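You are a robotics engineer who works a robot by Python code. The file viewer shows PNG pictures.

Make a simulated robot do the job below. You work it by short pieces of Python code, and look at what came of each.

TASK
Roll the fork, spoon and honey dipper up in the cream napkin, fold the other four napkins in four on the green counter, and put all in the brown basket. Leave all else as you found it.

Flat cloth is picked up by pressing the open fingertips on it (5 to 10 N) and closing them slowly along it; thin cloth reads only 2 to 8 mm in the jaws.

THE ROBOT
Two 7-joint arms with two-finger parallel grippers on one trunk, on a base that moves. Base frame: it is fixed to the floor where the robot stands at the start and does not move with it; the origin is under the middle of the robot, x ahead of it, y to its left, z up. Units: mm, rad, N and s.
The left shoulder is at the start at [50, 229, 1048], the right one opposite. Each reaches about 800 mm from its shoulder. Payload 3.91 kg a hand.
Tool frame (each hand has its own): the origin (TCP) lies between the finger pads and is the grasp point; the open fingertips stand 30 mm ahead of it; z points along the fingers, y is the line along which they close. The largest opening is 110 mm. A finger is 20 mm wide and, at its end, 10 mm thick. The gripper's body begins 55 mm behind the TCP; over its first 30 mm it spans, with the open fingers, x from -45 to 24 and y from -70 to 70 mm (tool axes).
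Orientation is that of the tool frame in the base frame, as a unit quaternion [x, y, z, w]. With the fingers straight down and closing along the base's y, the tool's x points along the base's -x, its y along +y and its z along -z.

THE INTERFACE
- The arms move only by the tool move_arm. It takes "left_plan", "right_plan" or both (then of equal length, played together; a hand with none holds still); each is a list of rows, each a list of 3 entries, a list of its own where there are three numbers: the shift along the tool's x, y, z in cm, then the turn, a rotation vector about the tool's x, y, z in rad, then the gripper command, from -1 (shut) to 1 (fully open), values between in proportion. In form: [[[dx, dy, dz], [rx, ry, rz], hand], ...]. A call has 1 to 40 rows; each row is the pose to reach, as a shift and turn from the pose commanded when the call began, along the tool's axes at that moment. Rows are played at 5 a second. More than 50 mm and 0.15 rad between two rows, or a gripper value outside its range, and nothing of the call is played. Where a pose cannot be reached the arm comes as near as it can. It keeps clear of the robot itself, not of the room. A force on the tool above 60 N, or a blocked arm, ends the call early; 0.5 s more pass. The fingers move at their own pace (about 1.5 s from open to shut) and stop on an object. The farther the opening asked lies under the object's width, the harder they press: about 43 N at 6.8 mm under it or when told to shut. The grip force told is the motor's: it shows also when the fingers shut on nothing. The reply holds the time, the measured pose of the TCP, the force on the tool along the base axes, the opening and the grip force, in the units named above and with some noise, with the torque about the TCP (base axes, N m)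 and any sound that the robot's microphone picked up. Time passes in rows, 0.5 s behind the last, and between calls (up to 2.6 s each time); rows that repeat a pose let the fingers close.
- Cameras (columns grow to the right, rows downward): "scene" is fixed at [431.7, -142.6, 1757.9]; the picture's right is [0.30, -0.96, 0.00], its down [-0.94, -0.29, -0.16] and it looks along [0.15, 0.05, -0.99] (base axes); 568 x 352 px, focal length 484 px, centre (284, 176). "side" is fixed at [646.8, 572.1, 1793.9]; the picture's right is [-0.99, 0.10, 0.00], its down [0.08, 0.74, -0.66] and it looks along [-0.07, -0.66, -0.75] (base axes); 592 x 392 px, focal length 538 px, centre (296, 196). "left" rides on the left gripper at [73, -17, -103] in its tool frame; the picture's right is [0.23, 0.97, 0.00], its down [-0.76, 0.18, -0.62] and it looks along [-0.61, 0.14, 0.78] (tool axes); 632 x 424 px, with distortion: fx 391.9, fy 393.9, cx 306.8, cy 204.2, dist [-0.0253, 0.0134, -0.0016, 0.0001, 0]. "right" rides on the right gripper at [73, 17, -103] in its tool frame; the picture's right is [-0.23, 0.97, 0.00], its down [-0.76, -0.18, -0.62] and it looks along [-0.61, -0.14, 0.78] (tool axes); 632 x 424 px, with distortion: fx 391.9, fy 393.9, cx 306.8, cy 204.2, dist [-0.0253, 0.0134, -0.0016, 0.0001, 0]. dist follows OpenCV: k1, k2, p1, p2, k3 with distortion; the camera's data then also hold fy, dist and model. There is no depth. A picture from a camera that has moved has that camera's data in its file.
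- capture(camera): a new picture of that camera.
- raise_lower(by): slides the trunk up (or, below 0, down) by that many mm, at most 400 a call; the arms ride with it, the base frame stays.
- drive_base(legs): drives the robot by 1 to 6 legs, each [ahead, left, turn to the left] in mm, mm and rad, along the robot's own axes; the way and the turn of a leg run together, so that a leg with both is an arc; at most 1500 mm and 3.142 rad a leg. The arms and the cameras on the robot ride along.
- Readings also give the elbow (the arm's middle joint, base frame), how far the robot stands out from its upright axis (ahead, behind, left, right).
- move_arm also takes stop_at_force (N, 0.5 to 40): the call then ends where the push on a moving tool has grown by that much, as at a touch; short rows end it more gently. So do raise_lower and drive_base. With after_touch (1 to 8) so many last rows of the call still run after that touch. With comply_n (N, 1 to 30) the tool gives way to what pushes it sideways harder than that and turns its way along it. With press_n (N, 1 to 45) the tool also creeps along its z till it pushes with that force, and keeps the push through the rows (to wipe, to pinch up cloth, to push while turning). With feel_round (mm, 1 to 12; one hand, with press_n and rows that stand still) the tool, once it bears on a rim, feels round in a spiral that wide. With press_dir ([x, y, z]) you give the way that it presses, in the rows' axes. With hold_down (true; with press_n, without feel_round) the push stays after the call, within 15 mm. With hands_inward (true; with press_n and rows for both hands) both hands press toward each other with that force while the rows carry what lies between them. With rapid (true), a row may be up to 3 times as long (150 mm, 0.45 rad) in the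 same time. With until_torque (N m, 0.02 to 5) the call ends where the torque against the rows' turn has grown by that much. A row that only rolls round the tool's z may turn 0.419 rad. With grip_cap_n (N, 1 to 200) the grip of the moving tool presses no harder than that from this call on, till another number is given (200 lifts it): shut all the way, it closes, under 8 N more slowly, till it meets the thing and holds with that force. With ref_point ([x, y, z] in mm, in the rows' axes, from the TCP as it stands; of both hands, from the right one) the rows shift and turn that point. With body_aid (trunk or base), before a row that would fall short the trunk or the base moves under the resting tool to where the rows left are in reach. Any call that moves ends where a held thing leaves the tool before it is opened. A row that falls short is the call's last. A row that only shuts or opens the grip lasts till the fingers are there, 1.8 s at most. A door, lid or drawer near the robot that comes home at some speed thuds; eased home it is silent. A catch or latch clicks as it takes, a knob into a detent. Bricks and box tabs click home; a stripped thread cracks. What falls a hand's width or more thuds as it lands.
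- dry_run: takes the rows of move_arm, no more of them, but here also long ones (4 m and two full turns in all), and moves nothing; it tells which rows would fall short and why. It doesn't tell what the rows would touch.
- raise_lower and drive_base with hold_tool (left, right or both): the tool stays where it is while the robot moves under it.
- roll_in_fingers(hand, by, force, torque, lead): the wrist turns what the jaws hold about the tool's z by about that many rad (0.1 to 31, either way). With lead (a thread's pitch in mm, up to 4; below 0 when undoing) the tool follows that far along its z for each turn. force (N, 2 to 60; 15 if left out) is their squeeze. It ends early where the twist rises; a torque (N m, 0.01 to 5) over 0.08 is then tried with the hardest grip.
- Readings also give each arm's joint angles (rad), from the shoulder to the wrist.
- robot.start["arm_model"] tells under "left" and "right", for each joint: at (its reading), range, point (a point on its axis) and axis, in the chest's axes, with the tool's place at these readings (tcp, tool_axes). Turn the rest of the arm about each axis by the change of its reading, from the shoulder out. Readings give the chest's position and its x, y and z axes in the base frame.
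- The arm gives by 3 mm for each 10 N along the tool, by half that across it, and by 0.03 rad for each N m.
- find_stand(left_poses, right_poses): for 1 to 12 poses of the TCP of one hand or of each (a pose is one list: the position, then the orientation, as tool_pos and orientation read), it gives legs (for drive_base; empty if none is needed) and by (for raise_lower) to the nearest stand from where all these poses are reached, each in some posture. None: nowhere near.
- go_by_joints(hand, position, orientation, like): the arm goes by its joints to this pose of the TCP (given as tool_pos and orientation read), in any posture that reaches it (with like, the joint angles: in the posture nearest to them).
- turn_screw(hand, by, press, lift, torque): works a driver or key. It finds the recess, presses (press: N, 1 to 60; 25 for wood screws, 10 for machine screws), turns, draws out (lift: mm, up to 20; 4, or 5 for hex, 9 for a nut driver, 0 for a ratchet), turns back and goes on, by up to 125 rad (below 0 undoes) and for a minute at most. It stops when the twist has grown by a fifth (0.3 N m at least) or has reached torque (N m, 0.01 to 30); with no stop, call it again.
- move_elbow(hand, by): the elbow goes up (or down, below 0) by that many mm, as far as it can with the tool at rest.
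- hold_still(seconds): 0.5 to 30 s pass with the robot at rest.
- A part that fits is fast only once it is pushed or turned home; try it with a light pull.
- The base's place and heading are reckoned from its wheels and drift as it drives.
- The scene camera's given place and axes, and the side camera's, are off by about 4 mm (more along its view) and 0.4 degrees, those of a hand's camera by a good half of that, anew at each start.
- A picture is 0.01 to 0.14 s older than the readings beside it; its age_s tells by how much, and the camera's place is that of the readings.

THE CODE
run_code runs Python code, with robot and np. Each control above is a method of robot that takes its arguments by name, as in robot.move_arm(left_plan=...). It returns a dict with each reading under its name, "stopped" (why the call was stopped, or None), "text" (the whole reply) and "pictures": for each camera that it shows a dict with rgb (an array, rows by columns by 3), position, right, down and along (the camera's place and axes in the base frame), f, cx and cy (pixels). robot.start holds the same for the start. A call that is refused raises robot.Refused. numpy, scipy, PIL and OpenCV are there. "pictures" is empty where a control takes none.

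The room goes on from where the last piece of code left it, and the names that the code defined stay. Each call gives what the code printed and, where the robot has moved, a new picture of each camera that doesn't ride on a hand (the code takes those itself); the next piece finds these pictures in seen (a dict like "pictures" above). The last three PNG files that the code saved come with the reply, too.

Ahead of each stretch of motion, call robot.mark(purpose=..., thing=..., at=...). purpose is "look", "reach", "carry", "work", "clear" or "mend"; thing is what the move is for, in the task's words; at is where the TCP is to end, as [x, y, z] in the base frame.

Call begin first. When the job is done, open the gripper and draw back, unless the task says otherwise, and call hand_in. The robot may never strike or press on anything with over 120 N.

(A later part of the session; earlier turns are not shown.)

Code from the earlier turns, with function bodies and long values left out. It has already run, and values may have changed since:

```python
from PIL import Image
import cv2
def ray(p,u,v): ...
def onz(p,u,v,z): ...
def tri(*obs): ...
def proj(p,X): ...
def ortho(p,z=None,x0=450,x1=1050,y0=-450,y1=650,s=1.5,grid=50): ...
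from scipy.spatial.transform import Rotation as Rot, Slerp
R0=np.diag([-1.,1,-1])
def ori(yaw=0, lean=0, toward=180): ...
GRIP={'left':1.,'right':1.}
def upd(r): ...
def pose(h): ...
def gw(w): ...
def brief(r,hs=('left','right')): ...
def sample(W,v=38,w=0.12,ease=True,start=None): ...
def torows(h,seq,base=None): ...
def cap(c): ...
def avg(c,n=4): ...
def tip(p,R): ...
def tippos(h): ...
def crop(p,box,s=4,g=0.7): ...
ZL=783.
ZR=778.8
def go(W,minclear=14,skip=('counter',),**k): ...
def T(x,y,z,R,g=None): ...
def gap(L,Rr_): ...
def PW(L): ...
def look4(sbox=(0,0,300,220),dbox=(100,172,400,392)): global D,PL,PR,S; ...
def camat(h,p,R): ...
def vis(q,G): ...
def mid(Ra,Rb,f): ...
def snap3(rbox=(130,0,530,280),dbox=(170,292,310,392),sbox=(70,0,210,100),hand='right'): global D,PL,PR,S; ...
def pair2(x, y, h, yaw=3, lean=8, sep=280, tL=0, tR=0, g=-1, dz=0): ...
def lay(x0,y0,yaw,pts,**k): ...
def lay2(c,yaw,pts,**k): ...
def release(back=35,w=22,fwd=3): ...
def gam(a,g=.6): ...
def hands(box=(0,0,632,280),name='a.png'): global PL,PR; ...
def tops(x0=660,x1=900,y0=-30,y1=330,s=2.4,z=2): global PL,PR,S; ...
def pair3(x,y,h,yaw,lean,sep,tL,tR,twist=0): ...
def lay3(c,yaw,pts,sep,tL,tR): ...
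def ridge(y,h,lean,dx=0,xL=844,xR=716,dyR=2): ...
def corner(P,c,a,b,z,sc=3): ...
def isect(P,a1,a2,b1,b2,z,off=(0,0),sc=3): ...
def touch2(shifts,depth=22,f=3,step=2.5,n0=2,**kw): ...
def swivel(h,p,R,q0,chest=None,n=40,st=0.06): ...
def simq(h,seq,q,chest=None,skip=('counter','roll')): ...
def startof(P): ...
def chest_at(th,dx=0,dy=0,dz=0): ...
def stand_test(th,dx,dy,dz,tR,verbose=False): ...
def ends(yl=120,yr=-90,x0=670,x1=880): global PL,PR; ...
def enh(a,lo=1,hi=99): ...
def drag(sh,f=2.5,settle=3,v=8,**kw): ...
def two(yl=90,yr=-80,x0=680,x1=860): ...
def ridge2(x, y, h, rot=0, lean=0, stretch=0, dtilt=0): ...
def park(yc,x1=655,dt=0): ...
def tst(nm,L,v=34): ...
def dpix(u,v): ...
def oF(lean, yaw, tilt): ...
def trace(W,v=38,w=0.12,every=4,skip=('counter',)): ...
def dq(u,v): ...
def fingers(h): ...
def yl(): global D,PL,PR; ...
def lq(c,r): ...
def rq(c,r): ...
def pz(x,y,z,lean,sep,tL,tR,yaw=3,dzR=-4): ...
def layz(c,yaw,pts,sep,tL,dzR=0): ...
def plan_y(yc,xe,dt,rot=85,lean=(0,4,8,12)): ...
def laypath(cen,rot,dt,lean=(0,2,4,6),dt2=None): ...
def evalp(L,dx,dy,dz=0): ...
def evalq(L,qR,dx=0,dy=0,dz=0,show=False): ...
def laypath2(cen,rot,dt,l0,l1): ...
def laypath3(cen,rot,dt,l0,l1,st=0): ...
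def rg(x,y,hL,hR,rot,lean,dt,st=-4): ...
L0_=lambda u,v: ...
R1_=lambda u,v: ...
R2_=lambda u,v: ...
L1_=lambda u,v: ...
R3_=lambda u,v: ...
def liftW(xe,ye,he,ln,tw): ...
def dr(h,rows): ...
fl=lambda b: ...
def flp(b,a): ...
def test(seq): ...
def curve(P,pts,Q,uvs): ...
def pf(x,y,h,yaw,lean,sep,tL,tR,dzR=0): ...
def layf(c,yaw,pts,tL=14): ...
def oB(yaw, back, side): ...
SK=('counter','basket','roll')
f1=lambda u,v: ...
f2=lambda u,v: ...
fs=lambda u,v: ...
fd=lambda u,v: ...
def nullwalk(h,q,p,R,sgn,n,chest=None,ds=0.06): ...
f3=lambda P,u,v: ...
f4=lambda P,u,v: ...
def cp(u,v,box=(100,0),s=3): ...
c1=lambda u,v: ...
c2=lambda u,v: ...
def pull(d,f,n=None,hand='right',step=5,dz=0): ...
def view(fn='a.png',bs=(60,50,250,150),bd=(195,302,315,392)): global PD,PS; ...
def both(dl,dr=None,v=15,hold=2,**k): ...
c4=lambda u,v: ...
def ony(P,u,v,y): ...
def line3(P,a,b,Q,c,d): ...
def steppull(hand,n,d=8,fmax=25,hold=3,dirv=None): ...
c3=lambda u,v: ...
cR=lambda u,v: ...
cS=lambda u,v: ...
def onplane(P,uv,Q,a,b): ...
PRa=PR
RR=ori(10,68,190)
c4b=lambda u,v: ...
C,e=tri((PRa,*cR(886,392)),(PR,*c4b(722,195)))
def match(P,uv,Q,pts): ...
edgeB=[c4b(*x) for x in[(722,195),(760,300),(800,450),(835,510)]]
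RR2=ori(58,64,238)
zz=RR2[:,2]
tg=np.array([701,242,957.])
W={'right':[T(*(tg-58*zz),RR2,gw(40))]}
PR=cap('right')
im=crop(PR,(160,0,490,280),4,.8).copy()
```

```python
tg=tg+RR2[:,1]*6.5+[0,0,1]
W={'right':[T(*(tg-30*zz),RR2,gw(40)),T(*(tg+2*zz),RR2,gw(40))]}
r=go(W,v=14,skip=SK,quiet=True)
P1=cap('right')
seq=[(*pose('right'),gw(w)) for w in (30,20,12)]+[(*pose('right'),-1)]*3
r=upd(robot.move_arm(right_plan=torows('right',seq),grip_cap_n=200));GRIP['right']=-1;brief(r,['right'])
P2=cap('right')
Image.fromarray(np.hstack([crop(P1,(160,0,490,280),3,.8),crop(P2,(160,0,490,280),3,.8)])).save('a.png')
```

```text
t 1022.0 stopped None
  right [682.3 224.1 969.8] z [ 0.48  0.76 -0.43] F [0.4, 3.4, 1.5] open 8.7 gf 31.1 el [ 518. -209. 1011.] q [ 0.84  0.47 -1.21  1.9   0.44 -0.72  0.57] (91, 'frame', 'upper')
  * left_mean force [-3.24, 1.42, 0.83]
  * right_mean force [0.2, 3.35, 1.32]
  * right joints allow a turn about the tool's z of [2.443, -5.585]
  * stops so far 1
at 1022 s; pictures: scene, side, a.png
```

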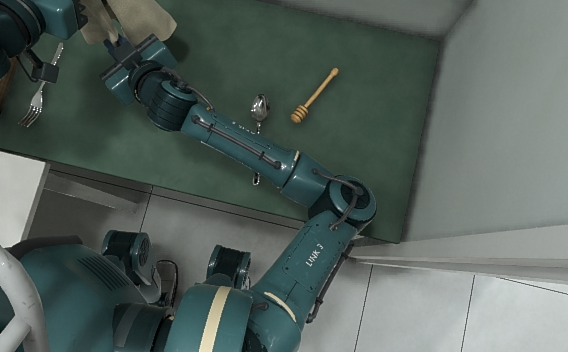

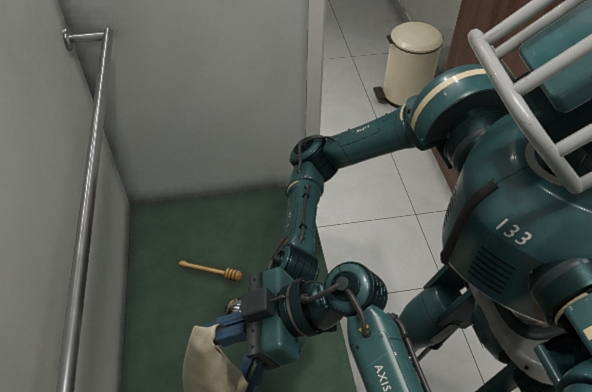

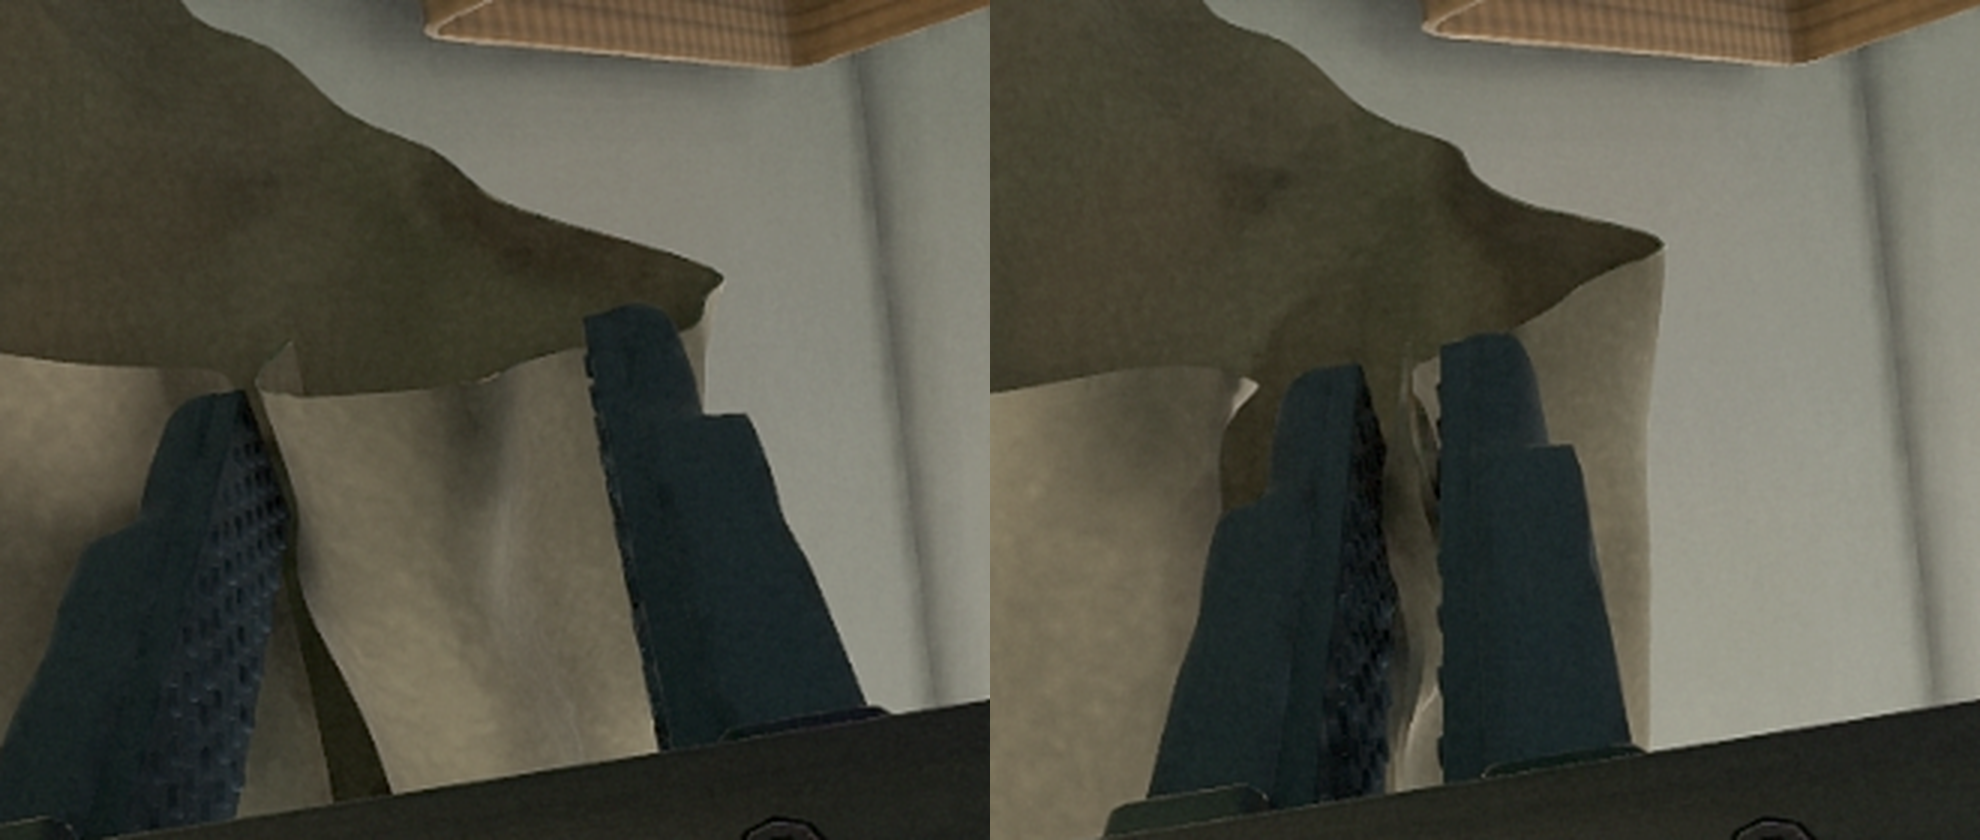

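```python
Rl=ori(-12,60,168);Rr=ori(18,60,198)
W={'left':[T(730,250,ZL+355,ori(-8,62,172),-1),T(725,265,ZL+335,Rl,-1),T(725,270,ZL+320,Rl,-1)],
   'right':[T(690,175,ZR+180,ori(42,62,222),-1),T(700,100,ZR+240,ori(28,60,208),-1),T(725,65,ZR+322,Rr,-1)]}
trace(W,v=25,skip=SK)
robot.mark(purpose='mend',thing='cream napkin',at=W['right'][-1][0].tolist())
r=go(W,v=25,skip=SK,hold=2)
view(bd=(165,232,325,392),bs=(30,0,270,150))
```

```text
left 3 0 [ 1.57  0.75 -1.41  2.18  0.66 -1.28  1.25] [ 444.  565. 1199.] (159, 'rail', 'hand')
    left 7 0 [ 1.54  0.83 -1.43  2.2   0.68 -1.18  1.18] [ 424.  582. 1191.] (164, 'rail', 'hand')
    left 11 0 [ 1.51  0.85 -1.44  2.2   0.65 -1.16  1.19] [ 420.  585. 1185.] (170, 'rail', 'hand')
  worst (157, 'rail', 'hand', 0)
    right 3 0 [ 0.67  0.58 -1.08  2.16  0.17 -1.05  0.81] [ 479. -247.  991.] (55, 'frame', 'upper')
    right 7 0 [ 0.76  0.64 -0.93  2.33  0.27 -1.4   0.9 ] [ 493. -263. 1017.] (38, 'frame', 'upper')
    right 11 0 [ 0.93  0.59 -0.83  2.31  0.39 -1.63  0.92] [ 526. -246. 1048.] (53, 'part', 'upper')
  worst (38, 'frame', 'upper', 6)
every row is in reach
gap 68.5
t 1025.7 stopped None
  left [ 697.8  260.9 1122.4] z [ 0.84 -0.23 -0.48] F [-0.1, -31.6, 6.0] open 2.2 gf 42.8 el [ 423.  582. 1184.] q [ 1.51  0.83 -1.43  2.21  0.65 -1.12  1.19] (169, 'rail', 'hand')
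  right [ 697.    69.6 1112.3] z [ 0.8   0.31 -0.51] F [-2.3, 36.0, -5.3] open 6.5 gf 42.6 el [ 528. -245. 1050.] q [ 0.94  0.59 -0.85  2.3   0.43 -1.59  0.9 ] (54, 'part', 'upper')
  * left_mean force [-0.15, -31.38, 6.05]
  * right_mean force [-2.23, 35.76, -5.02]
  * left joints allow a turn about the tool's z of [5.061, -3.316]
  * right joints allow a turn about the tool's z of [2.793, -5.236]
  * stops so far 1
at 1027 s; pictures: scene, side
```

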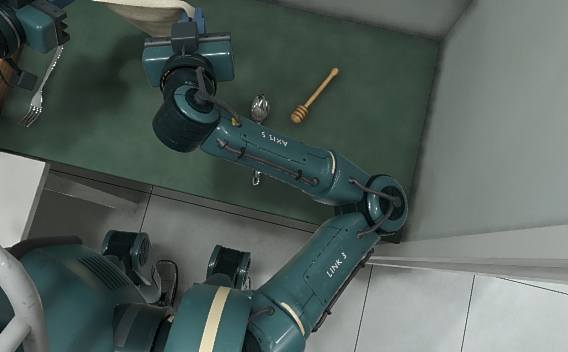

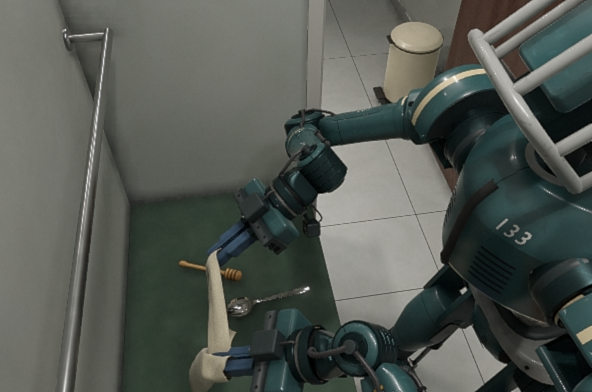

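```python
robot.mark(purpose='mend',thing='cream napkin',at=(pose('right')[0]+[0,18,4]).tolist())
r=both([0,-10,3],[0,18,6],v=12,hold=2)
PL=avg('left',2);PR=avg('right',2)
Image.fromarray(np.hstack([crop(PL,(50,0,480,290),2,.8),crop(PR,(160,0,632,290),2,.8)])).save('b.png')
view(bd=(165,232,325,392),bs=(30,0,220,100))
```

```text
t 1028.2 stopped None
  left [ 700.2  259.8 1123.1] z [ 0.85 -0.21 -0.49] F [-1.1, -13.5, 4.4] open 2.2 gf 43.3 el [ 429.  577. 1186.] q [ 1.51  0.81 -1.43  2.2   0.65 -1.16  1.2 ] (167, 'rail', 'hand')
  right [ 699.9   80.  1119.4] z [ 0.81  0.29 -0.51] F [-1.2, 18.0, -3.5] open 4.0 gf 43.2 el [ 538. -227. 1053.] q [ 0.98  0.53 -0.87  2.26  0.4  -1.64  0.92] (71, 'part', 'upper')
  * left_mean force [-1.1, -13.63, 4.3]
  * right_mean force [-1.17, 18.17, -3.43]
  * left joints allow a turn about the tool's z of [5.061, -3.142]
  * right joints allow a turn about the tool's z of [2.793, -5.236]
  * stops so far 1
tips [ 726.  254. 1108.] [ 724.   89. 1104.] 165.1
at 1029 s; pictures: scene, side, b.png
```

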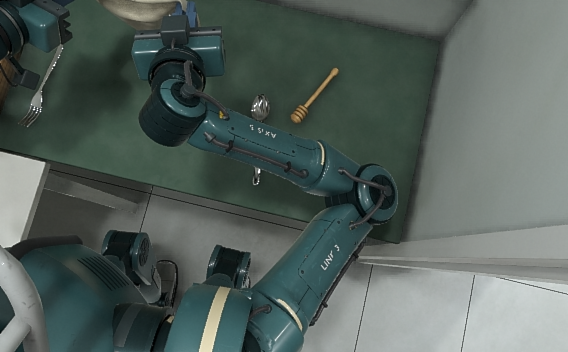

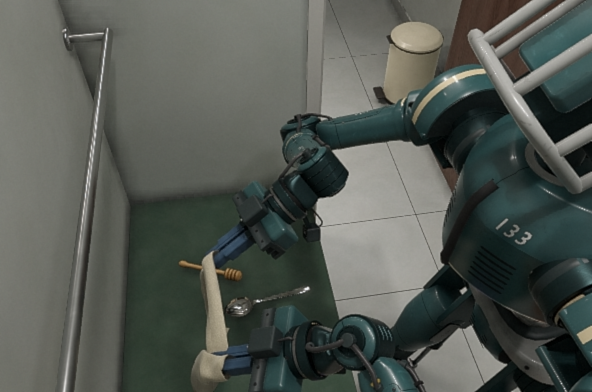

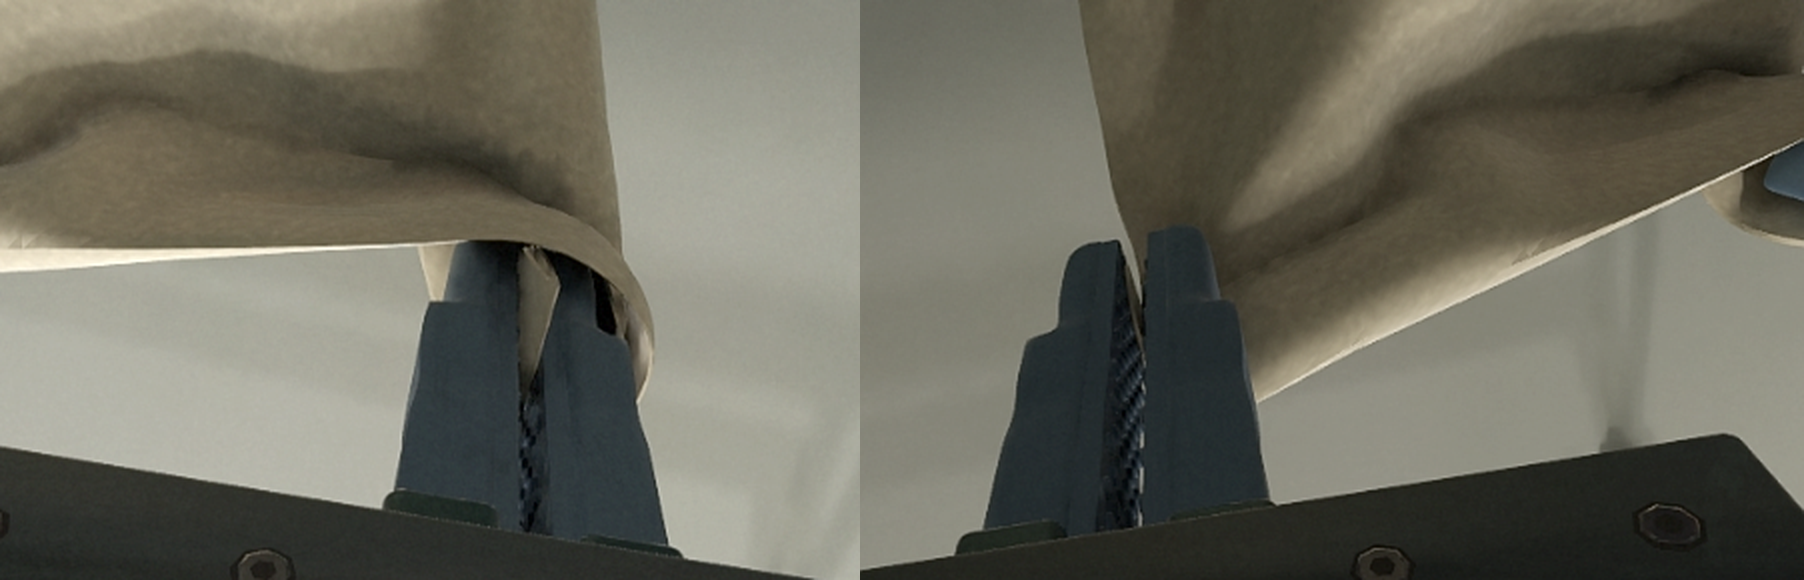

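```python
W={'left':[T(726,236,ZL+327,ori(-14,60,166),-1),T(715,240,ZL+325,ori(-50,50,130),-1),T(705,250,ZL+322,ori(-75,42,105),-1)],
   'right':[T(724,103,ZR+328,Rr,-1),T(716,100,ZR+328,Rr,-1),T(705,100,ZR+326,Rr,-1)]}
trace(W,v=15,skip=SK)
robot.mark(purpose='mend',thing='cream napkin',at=W['left'][-1][0].tolist())
r=go(W,v=15,skip=SK,hold=2)
PL=avg('left',2);PR=avg('right',2)
Image.fromarray(np.hstack([crop(PL,(50,0,480,290),2,.8),crop(PR,(160,0,632,290),2,.8)])).save('b.png')
view(bd=(165,232,325,392),bs=(30,0,220,100))
```

```text
left 3 0 [ 1.58  0.85 -1.45  2.11  0.97 -0.93  0.83] [ 421.  585. 1199.] (143, 'rail', 'hand')
    left 7 0 [ 1.62  0.88 -1.45  1.87  1.73 -0.87 -0.11] [ 412.  591. 1209.] (113, 'rail', 'hand')
    left 11 0 [ 1.6   0.79 -1.39  1.64  2.02 -1.16 -0.63] [ 435.  573. 1207.] (89, 'rail', 'hand')
  worst (89, 'rail', 'hand', 11)
    right 3 0 [ 1.    0.47 -0.9   2.25  0.34 -1.7   0.96] [ 546. -209. 1053.] (89, 'part', 'upper')
    right 7 0 [ 0.99  0.47 -0.91  2.28  0.34 -1.72  0.97] [ 545. -210. 1052.] (88, 'part', 'upper')
    right 11 0 [ 0.99  0.47 -0.91  2.31  0.33 -1.74  0.98] [ 544. -209. 1050.] (89, 'part', 'upper')
  worst (81, 'part', 'upper', 0)
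every row is in reach
gap 28.4
t 1031.9 stopped None
  left [ 700.1  268.1 1128.6] z [ 0.19 -0.65 -0.74] F [1.7, -18.2, 4.7] open 2.2 gf 43.0 el [ 434.  573. 1203.] q [ 1.59  0.79 -1.36  1.65  1.99 -1.16 -0.59] (89, 'rail', 'hand')
  right [ 680.5   94.6 1120.4] z [ 0.82  0.27 -0.5 ] F [-2.0, 21.7, -4.1] open 4.3 gf 42.7 el [ 545. -207. 1049.] q [ 0.99  0.46 -0.91  2.3   0.33 -1.74  0.97] (91, 'part', 'upper')
  * left_mean force [1.84, -18.17, 4.77]
  * right_mean force [-2.23, 21.7, -4.0]
  * left joints allow a turn about the tool's z of [2.443, -4.014]
  * right joints allow a turn about the tool's z of [2.443, -5.411]
  * stops so far 1
at 1032 s; pictures: scene, side, b.png
```

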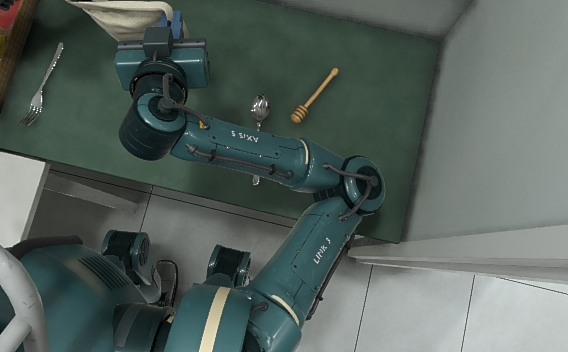

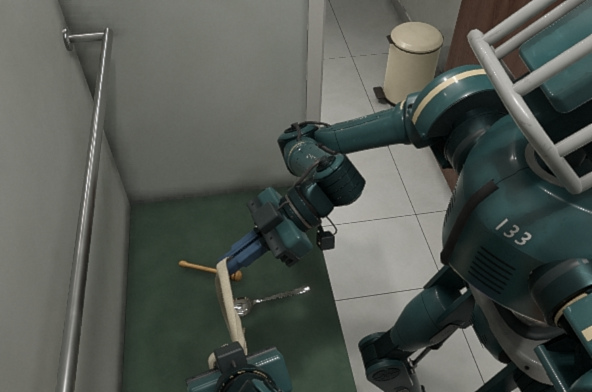

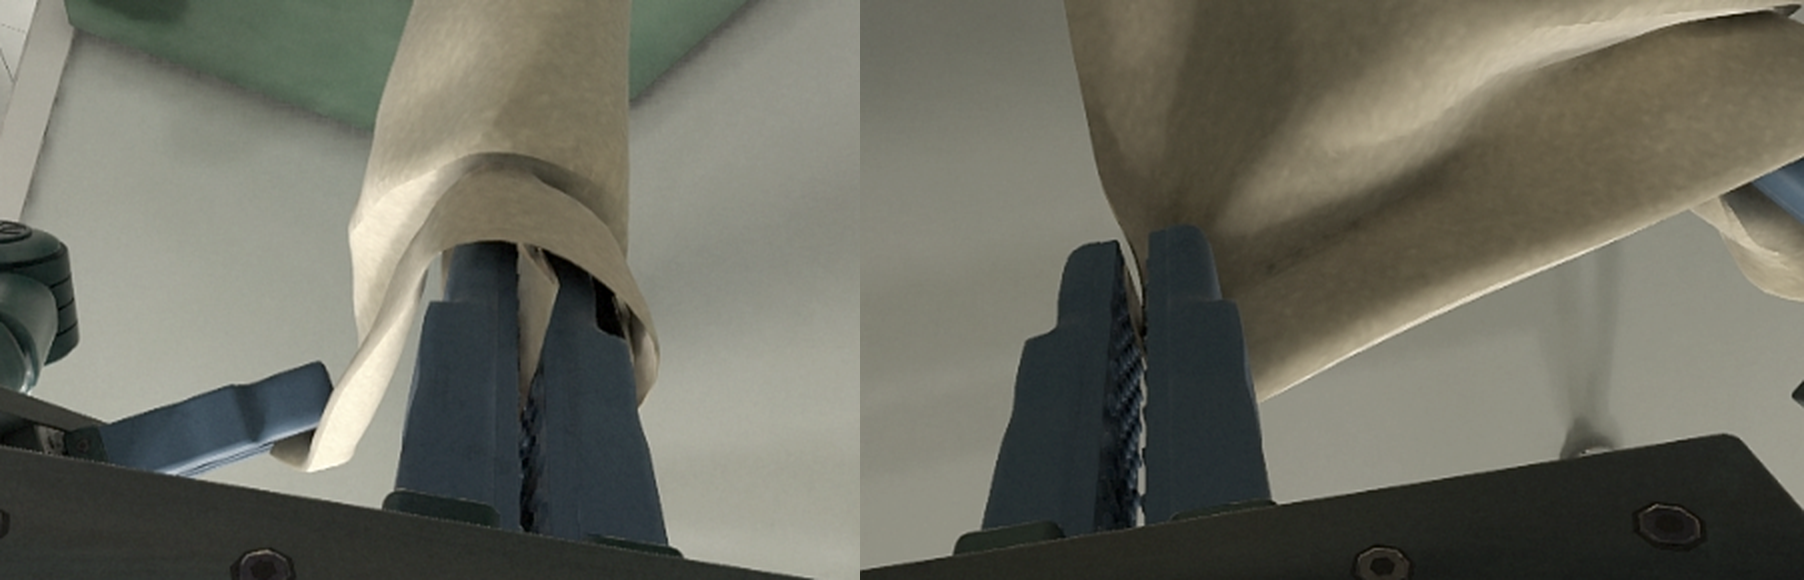

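```python
Rl0=pose('left')[1];rz=lambda a:Rot.from_rotvec([0,0,np.radians(a)]).as_matrix()
Rl1=ori(-60,45,120)
W={'left':[T(704,232,ZL+325,Rl0@rz(-10),-1),T(704,245,ZL+325,Rl0@rz(-95),-1),T(704,265,ZL+325,Rl1@rz(-185),-1)],
   'right':[T(705,104,ZR+328,Rr,-1),T(705,95,ZR+328,Rr,-1),T(705,85,ZR+328,Rr,-1)]}
trace(W,v=15,skip=SK)
robot.mark(purpose='mend',thing='cream napkin',at=W['left'][-1][0].tolist())
```

```text
left 3 0 [ 1.63  0.77 -1.42  1.66  2.   -1.11 -0.14] [ 439.  568. 1212.] (98, 'rail', 'hand')
    left 7 0 [ 1.67  0.78 -1.47  1.66  2.04 -1.09  0.31] [ 435.  570. 1220.] (100, 'rail', 'hand')
    left 11 0 [ 1.71  0.79 -1.53  1.66  2.09 -1.07  0.76] [ 431.  573. 1229.] (98, 'rail', 'hand')
    left 15 0 [ 1.75  0.81 -1.59  1.67  2.13 -1.02  1.2 ] [ 425.  577. 1236.] (94, 'rail', 'hand')
    left 19 0 [ 1.8   0.85 -1.66  1.71  2.14 -0.94  1.67] [ 415.  584. 1243.] (100, 'rail', 'hand')
    left 23 0 [ 1.87  0.88 -1.75  1.76  2.14 -0.86  2.16] [ 405.  589. 1254.] (112, 'rail', 'hand')
    left 27 0 [ 1.95  0.89 -1.85  1.8   2.12 -0.79  2.66] [ 396.  591. 1269.] (118, 'rail', 'hand')
    left 29 0 [ 1.98  0.89 -1.88  1.81  2.12 -0.78  2.8 ] [ 394.  591. 1273.] (112, 'rail', 'hand')
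  worst (90, 'rail', 'hand', 0)
    right 3 0 [ 0.99  0.45 -0.92  2.3   0.33 -1.75  0.98] [ 546. -204. 1050.] (94, 'part', 'upper')
    right 7 0 [ 0.99  0.46 -0.91  2.3   0.33 -1.75  0.98] [ 545. -207. 1050.] (91, 'part', 'upper')
    right 11 0 [ 0.99  0.47 -0.9   2.31  0.34 -1.74  0.97] [ 544. -211. 1050.] (87, 'part', 'upper')
    right 15 0 [ 0.98  0.48 -0.9   2.32  0.34 -1.74  0.97] [ 543. -214. 1050.] (84, 'part', 'upper')
    right 19 0 [ 0.98  0.49 -0.89  2.32  0.35 -1.74  0.97] [ 541. -217. 1050.] (81, 'part', 'upper')
    right 23 0 [ 0.98  0.5  -0.88  2.33  0.35 -1.73  0.97] [ 540. -220. 1050.] (79, 'frame', 'upper')
    right 27 0 [ 0.97  0.51 -0.88  2.33  0.36 -1.73  0.97] [ 539. -222. 1050.] (76, 'part', 'upper')
    right 29 0 [ 0.97  0.51 -0.88  2.33  0.36 -1.73  0.96] [ 539. -223. 1050.] (75, 'part', 'upper')
  worst (75, 'part', 'upper', 28)
left hand would fall short: row 27, 28, 29, 30 (row 27: joint 7 at its end (1 is at the shoulder); short by 0.0 mm and 0.559 rad; another posture of the arm reaches the last pose; with body_aid the robot looks for a place from which the rows are in reach)
gap 78.2
at 1032 s; pictures: scene, side
```

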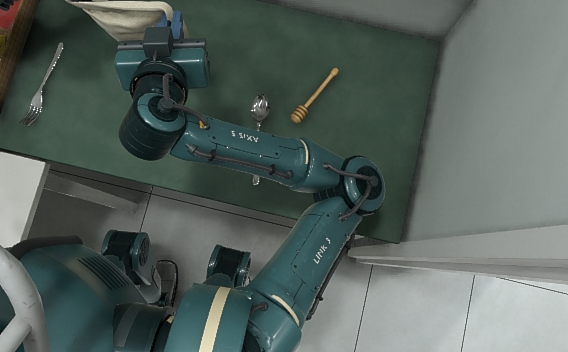

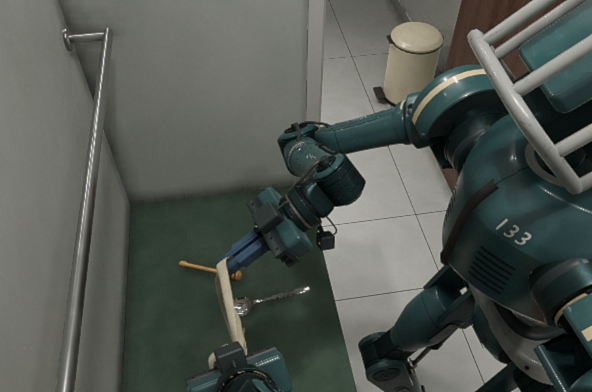

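```python
W={'left':[T(704,230,ZL+325,Rl0@rz(-10),-1),T(704,232,ZL+325,Rl0@rz(-80),-1),T(704,245,ZL+325,Rl0@rz(-150),-1)],
   'right':[T(705,104,ZR+328,Rr,-1),T(705,100,ZR+328,Rr,-1),T(705,95,ZR+328,Rr,-1)]}
S_=sample(W,15);print(min(gap(a,b) for a,b in zip(S_['left'],S_['right'])))
r=go(W,v=15,skip=SK,hold=2)
PL=avg('left',2);PR=avg('right',2)
Image.fromarray(np.hstack([crop(PL,(50,0,480,290),2,.8),crop(PR,(160,0,632,290),2,.8)])).save('b.png')
```

```text
76.2
t 1037.6 stopped None
  left [ 698.1  271.2 1126.2] z [ 0.18 -0.63 -0.75] F [-0.6, -0.8, 1.3] open 2.2 gf 43.2 el [ 425.  574. 1255.] q [ 1.84  0.8  -1.72  1.65  2.2  -1.02  1.93] (105, 'rail', 'hand')
  right [ 683.1   80.5 1123.5] z [ 0.83  0.25 -0.5 ] F [0.5, 4.3, -0.1] open 1.9 gf 43.0 el [ 542. -215. 1050.] q [ 0.98  0.49 -0.89  2.32  0.33 -1.76  0.98] (83, 'part', 'upper')
  * left_mean force [-0.83, -0.71, 1.19]
  * right_mean force [0.47, 4.25, -0.12]
  * left joints allow a turn about the tool's z of [5.061, -1.396]
  * right joints allow a turn about the tool's z of [2.443, -5.411]
  * stops so far 1
at 1038 s; pictures: scene, side, b.png
```

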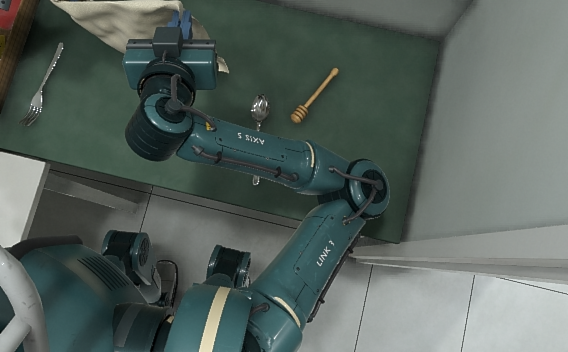

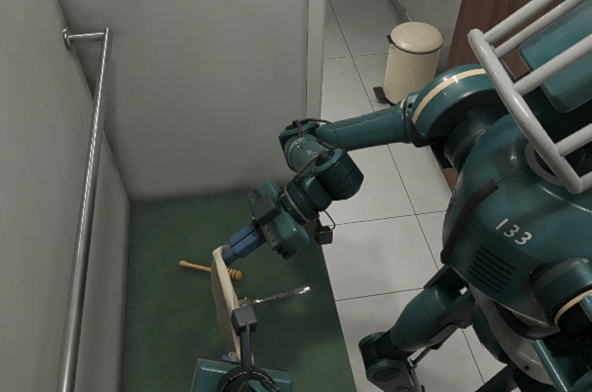

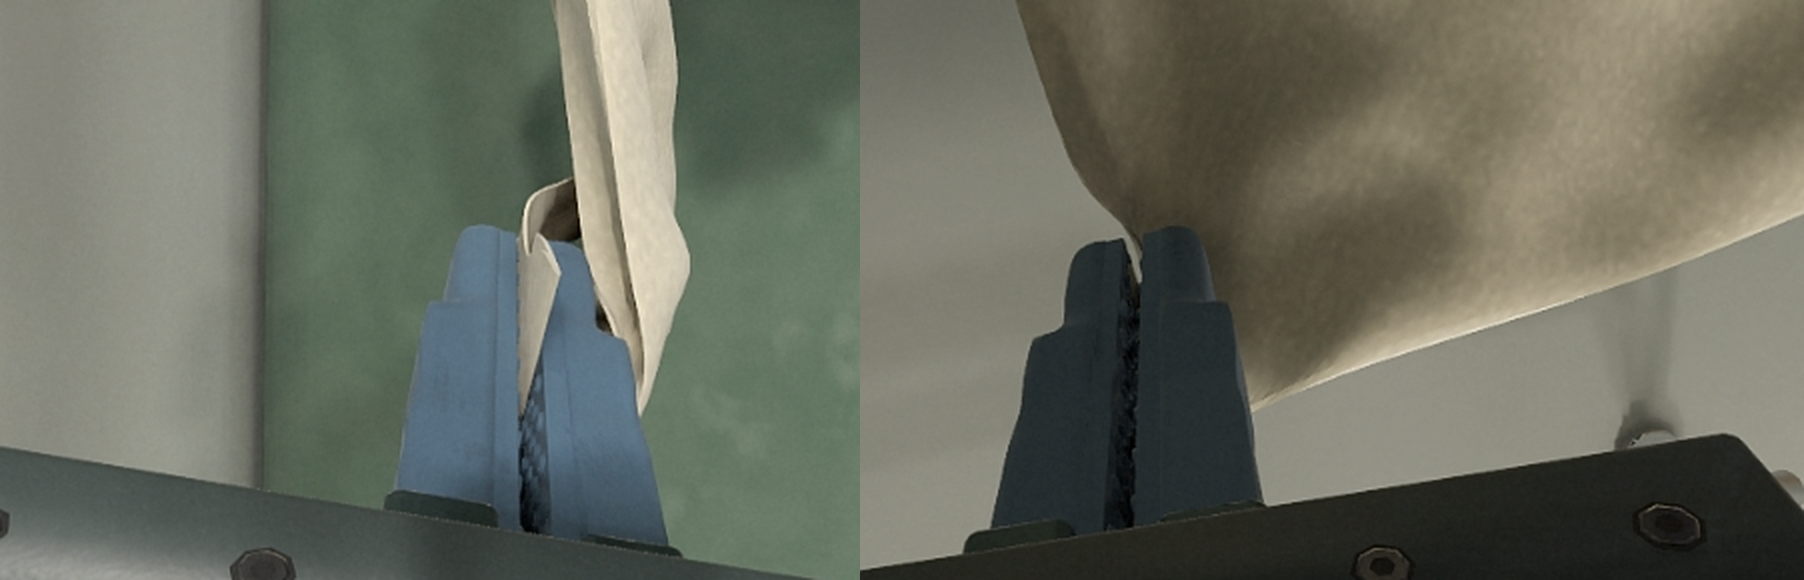

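```python
robot.mark(purpose='mend',thing='cream napkin',at=(pose('left')[0]+[0,40,0]).tolist())
r=pull(70,2.5,hand='left',step=5)
print(tippos('left').round(),tippos('right').round())
PL=avg('left',2);PS=avg('scene',4);PD=avg('side',4)
print('spoon',[onz(PS,u,v,785).round() for u,v in[(260,94),(251,106),(270,106),(256,184)]])
Image.fromarray(np.hstack([crop(PL,(150,0,480,290),2,.8),cv2.resize(crop(PS,(20,0,250,100),6,.8),(1334,580))])).save('b.png')
```

```text
t 1038.7 stopped stopped in row 3 (left hand): the force on the tool changed by as much as was asked; the commanded pose now lies on the row's line, as far along as the tool got
  left [ 697.7  276.3 1127. ] z [ 0.18 -0.63 -0.75] F [-0.6, -1.3, 1.4] open 2.2 gf 42.7 el [ 423.  576. 1254.] q [ 1.84  0.81 -1.71  1.65  2.2  -1.03  1.92] (104, 'rail', 'hand')
  right [ 682.9   81.7 1123.2] z [ 0.83  0.25 -0.5 ] F [0.3, 4.9, -0.1] open 1.9 gf 42.7 el [ 542. -215. 1050.] q [ 0.98  0.48 -0.89  2.31  0.33 -1.75  0.98] (84, 'part', 'upper')
  * left joints allow a turn about the tool's z of [5.061, -1.396]
  * stops so far 1
  * stopped in row 3 (left hand) the force on the tool changed by as much as was asked; the commanded pose now lies on the row's line, as far along as the tool got
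dist 168.3
[ 703.  257. 1104.] [ 708.   89. 1108.]
spoon [array([732.,   3., 785.]), array([701.,  13., 785.]), array([713., -25., 785.]), array([548., -47., 785.])]
at 1040 s; pictures: scene, side, b.png
```

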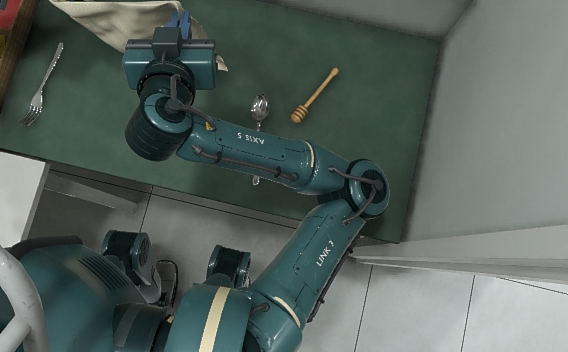

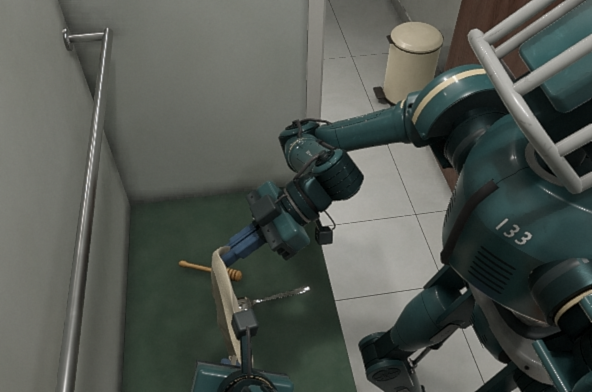

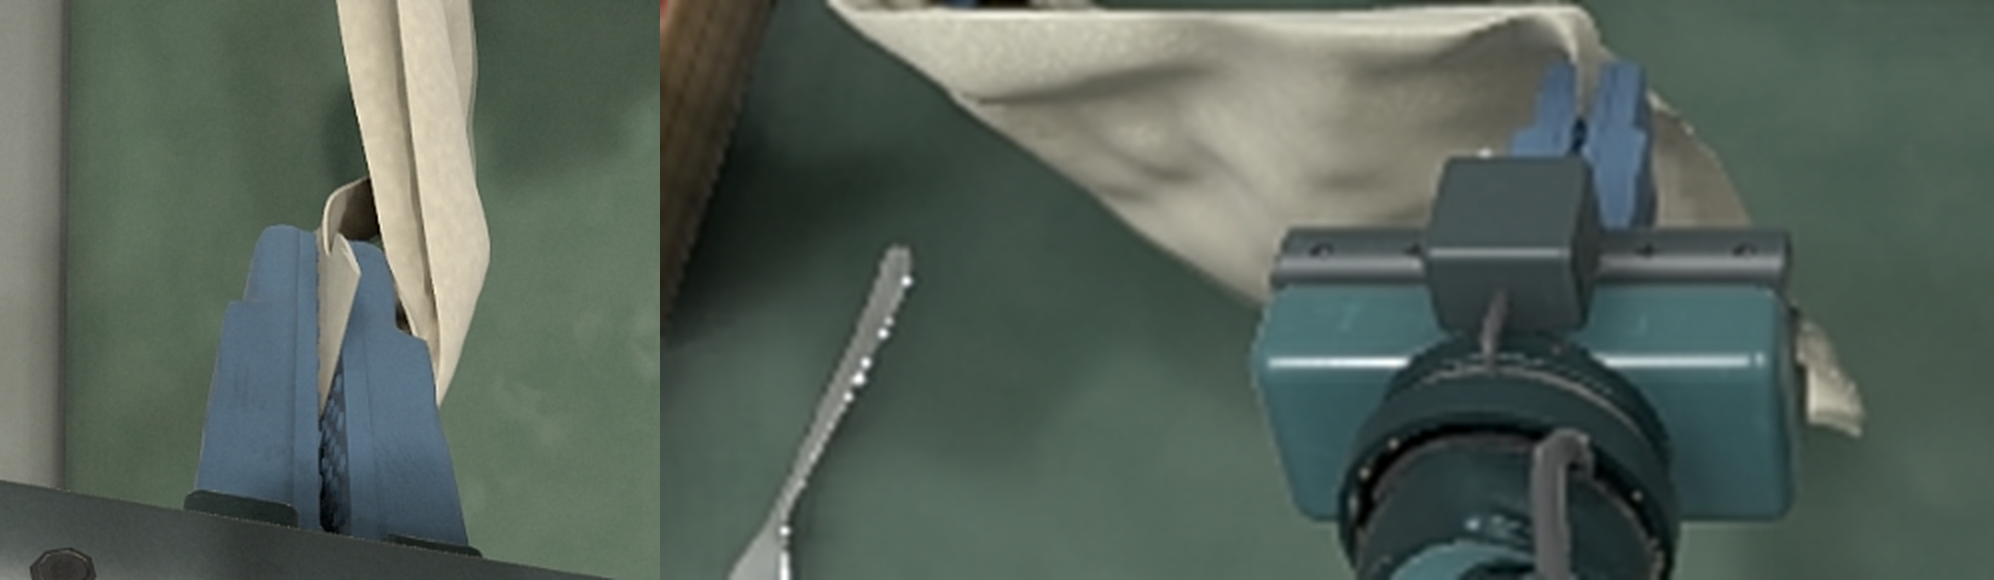

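```python
Rl=pose('left')[1];tl_=tippos('left');tr_=tippos('right')
bk=lambda a:ori(0,a,180)@R0.T
def LP(x,h,lr,bl,y=72,sep=166):
    return T(x-2,y+sep,ZL+h,bk(bl)@Rl,-1),T(x,y,ZR+h+2,ori(14,lr,194),-1)
pts=[LP(770,350,60,10,y=80),LP(822,335,60,16),LP(812,285,58,14),LP(735,195,48,8),LP(640,100,34,2),LP(565,35,22,0),LP(538,13,18,0)]
W={'left':[p[0] for p in pts],'right':[p[1] for p in pts]}
vv=[28,22,20,30,30,26,14]
trace(W,v=vv,skip=SK)
```

```text
left 3 0 [ 1.8   0.62 -1.66  1.36  2.15 -0.95  1.74] [ 463.  535. 1254.] (37, 'rail', 'hand')
    left 7 0 [ 1.69  0.6  -1.68  1.33  2.12 -0.84  1.66] [ 473.  530. 1225.] (61, 'back', 'hand')
    left 11 0 [ 1.61  0.74 -1.8   1.63  2.02 -0.68  1.79] [ 444.  564. 1200.] (128, 'back', 'hand')
    left 15 0 [ 1.52  0.84 -1.96  1.85  1.86 -0.51  1.91] [ 420.  584. 1177.] (168, 'white', 'hand')
    left 19 0 [ 1.44  0.88 -2.15  1.99  1.54 -0.31  2.13] [ 405.  593. 1158.] (71, 'white', 'hand')
    left 23 0 [ 1.34  0.91 -2.17  2.02  1.25 -0.26  2.34] [ 393.  597. 1139.] (43, 'white', 'hand')
  worst (26, 'rail', 'hand', 4)
    right 3 0 [ 1.06  0.48 -0.83  2.02  0.4  -1.58  0.86] [ 553. -213. 1071.] (84, 'part', 'upper')
    right 7 0 [ 0.96  0.51 -0.87  1.96  0.34 -1.44  0.86] [ 537. -223. 1047.] (76, 'frame', 'upper')
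    right 11 0 [ 0.78  0.55 -0.95  2.12  0.31 -1.55  0.96] [ 505. -236. 1011.] (64, 'part', 'upper')
    right 15 0 [ 0.62  0.55 -1.04  2.2   0.29 -1.64  1.05] [ 471. -240.  979.] (63, 'frame', 'upper')
    right 19 0 [ 0.48  0.53 -1.13  2.2   0.3  -1.69  1.12] [ 438. -238.  954.] (72, 'frame', 'upper')
    right 23 0 [ 0.42  0.52 -1.17  2.18  0.31 -1.7   1.15] [ 424. -235.  945.] (80, 'frame', 'upper')
  worst (62, 'frame', 'upper', 14)
every row is in reach
gap 97.3
at 1040 s; pictures: scene, side
```

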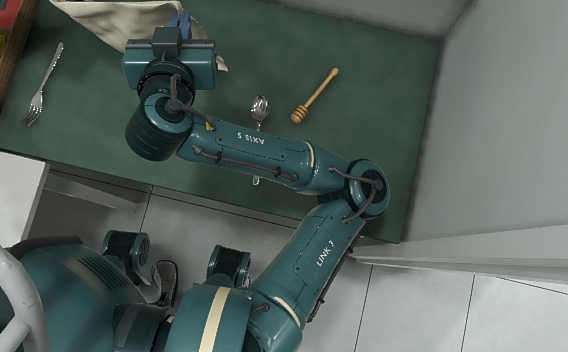

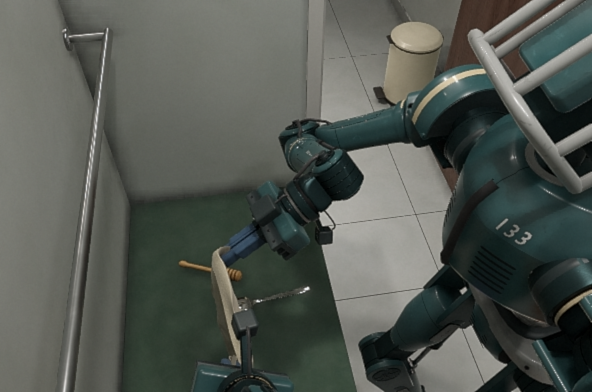

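```python
sd=lambda a:ori(0,a,270)@R0.T
def LP(x,h,lr,bl,up=0,y=72,sep=166):
    return T(x-2,y+sep+up*0.3,ZL+h,bk(bl)@sd(up)@Rl,-1),T(x,y,ZR+h+2,ori(14,lr,194),-1)
pts=[LP(765,342,60,12,y=80),LP(816,326,60,22),LP(808,280,58,18),LP(735,195,48,10,4),LP(640,100,34,2,10),LP(565,35,22,-2,14),LP(538,13,18,-4,14)]
W={'left':[p[0] for p in pts],'right':[p[1] for p in pts]}
trace(W,v=vv,skip=SK,every=8)
robot.mark(purpose='mend',thing='cream napkin',at=W['right'][-1][0].tolist())
r=go(W,v=vv,skip=SK,hold=1)
PS=avg('scene',4);PD=avg('side',4)
Image.fromarray(gam(ortho(PS,785,480,930,-100,480,s=2),.8)).save('b.png')
```

```text
left 7 0 [ 1.67  0.64 -1.71  1.43  2.05 -0.74  1.68] [ 465.  541. 1219.] (73, 'back', 'hand')
    left 15 0 [ 1.65  0.76 -2.11  1.92  1.57 -0.54  2.27] [ 438.  569. 1205.] (157, 'white', 'hand')
    left 22 0 [ 1.49  0.77 -2.23  2.07  1.09 -0.53  2.67] [ 433.  572. 1164.] (63, 'white', 'hand')
  worst (47, 'rail', 'hand', 4)
    right 7 0 [ 0.93  0.52 -0.88  1.98  0.33 -1.45  0.88] [ 531. -226. 1040.] (73, 'frame', 'upper')
    right 15 0 [ 0.59  0.55 -1.07  2.21  0.29 -1.65  1.07] [ 464. -240.  974.] (64, 'frame', 'upper')
    right 22 0 [ 0.42  0.52 -1.17  2.18  0.31 -1.7   1.15] [ 424. -236.  945.] (80, 'frame', 'upper')
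  worst (62, 'frame', 'upper', 12)
every row is in reach
gap 65.3
t 1044.7 stopped None
  left [531.4 255.3 823. ] z [ 0.12 -0.43 -0.9 ] F [0.3, -1.2, 1.0] open 2.2 gf 42.3 el [ 418.  580. 1144.] q [ 1.38  0.82 -2.09  2.07  1.1  -0.62  2.6 ] (64, 'white', 'hand')
  right [528.7  69.6 822.1] z [ 0.3   0.08 -0.95] F [0.1, 2.8, 0.6] open 1.9 gf 42.5 el [ 422. -237.  945.] q [ 0.41  0.52 -1.16  2.18  0.3  -1.69  1.14] (80, 'roll', 'hand')
  * left joints allow a turn about the tool's z of [6.109, -0.524]
  * right joints allow a turn about the tool's z of [1.92, -5.411]
  * stops so far 1
at 1045 s; pictures: scene, side, b.png
```

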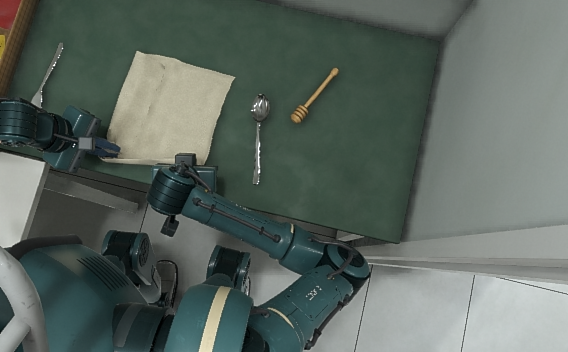

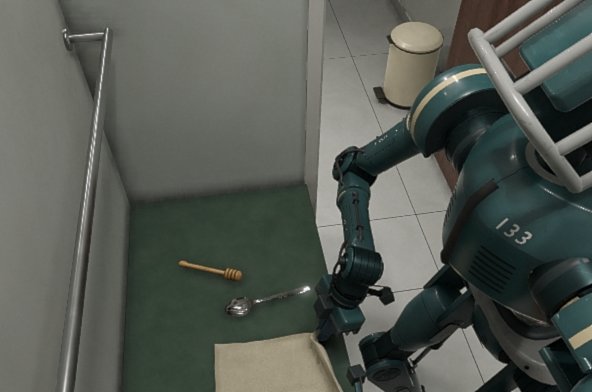

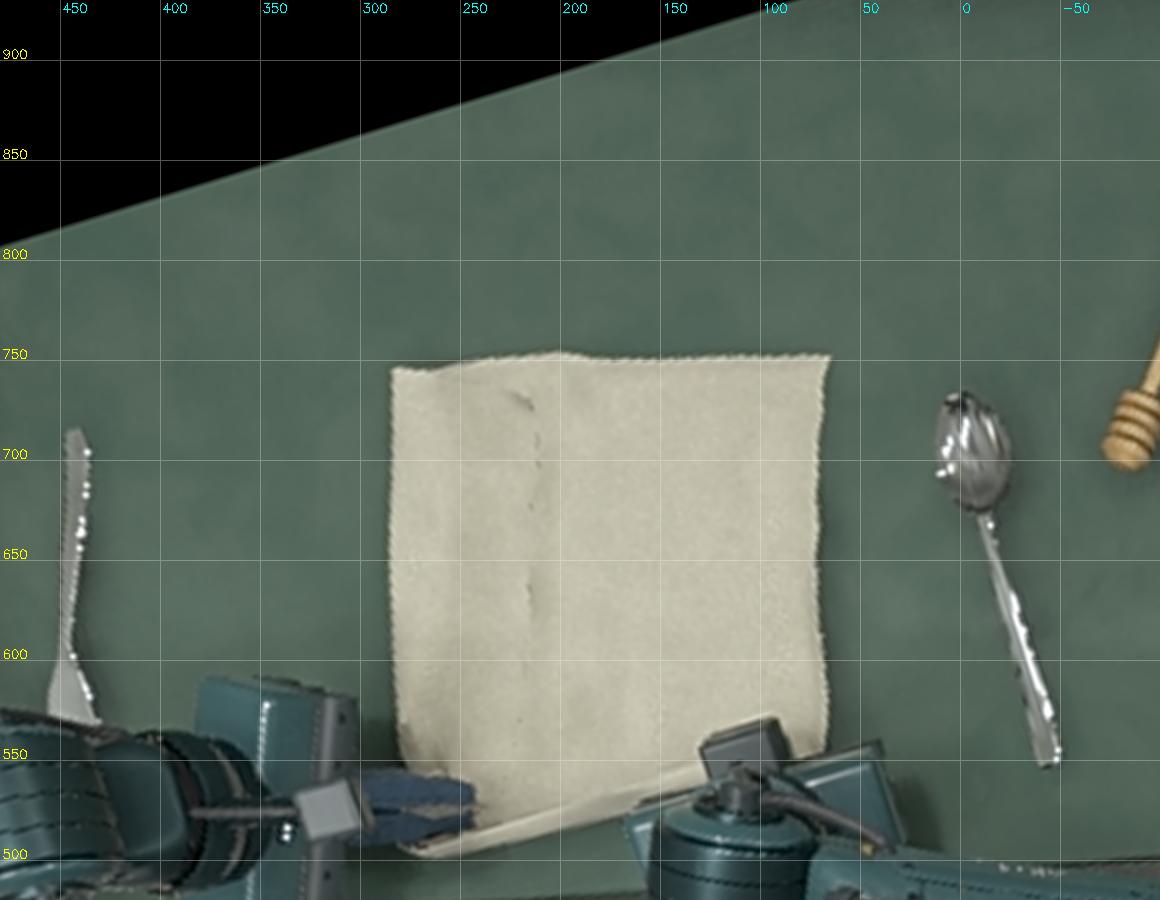

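```python
PS=avg('scene',12);PL=avg('left',3);PR=avg('right',3)
Image.fromarray(crop(PS,(70,40,240,180),9,1.3)).save('a.png')
Image.fromarray(np.vstack([gam(PL['rgb'],.8),gam(PR['rgb'],.8)])).save('b.png')
```

```text
at 1045 s; pictures: a.png, b.png
```

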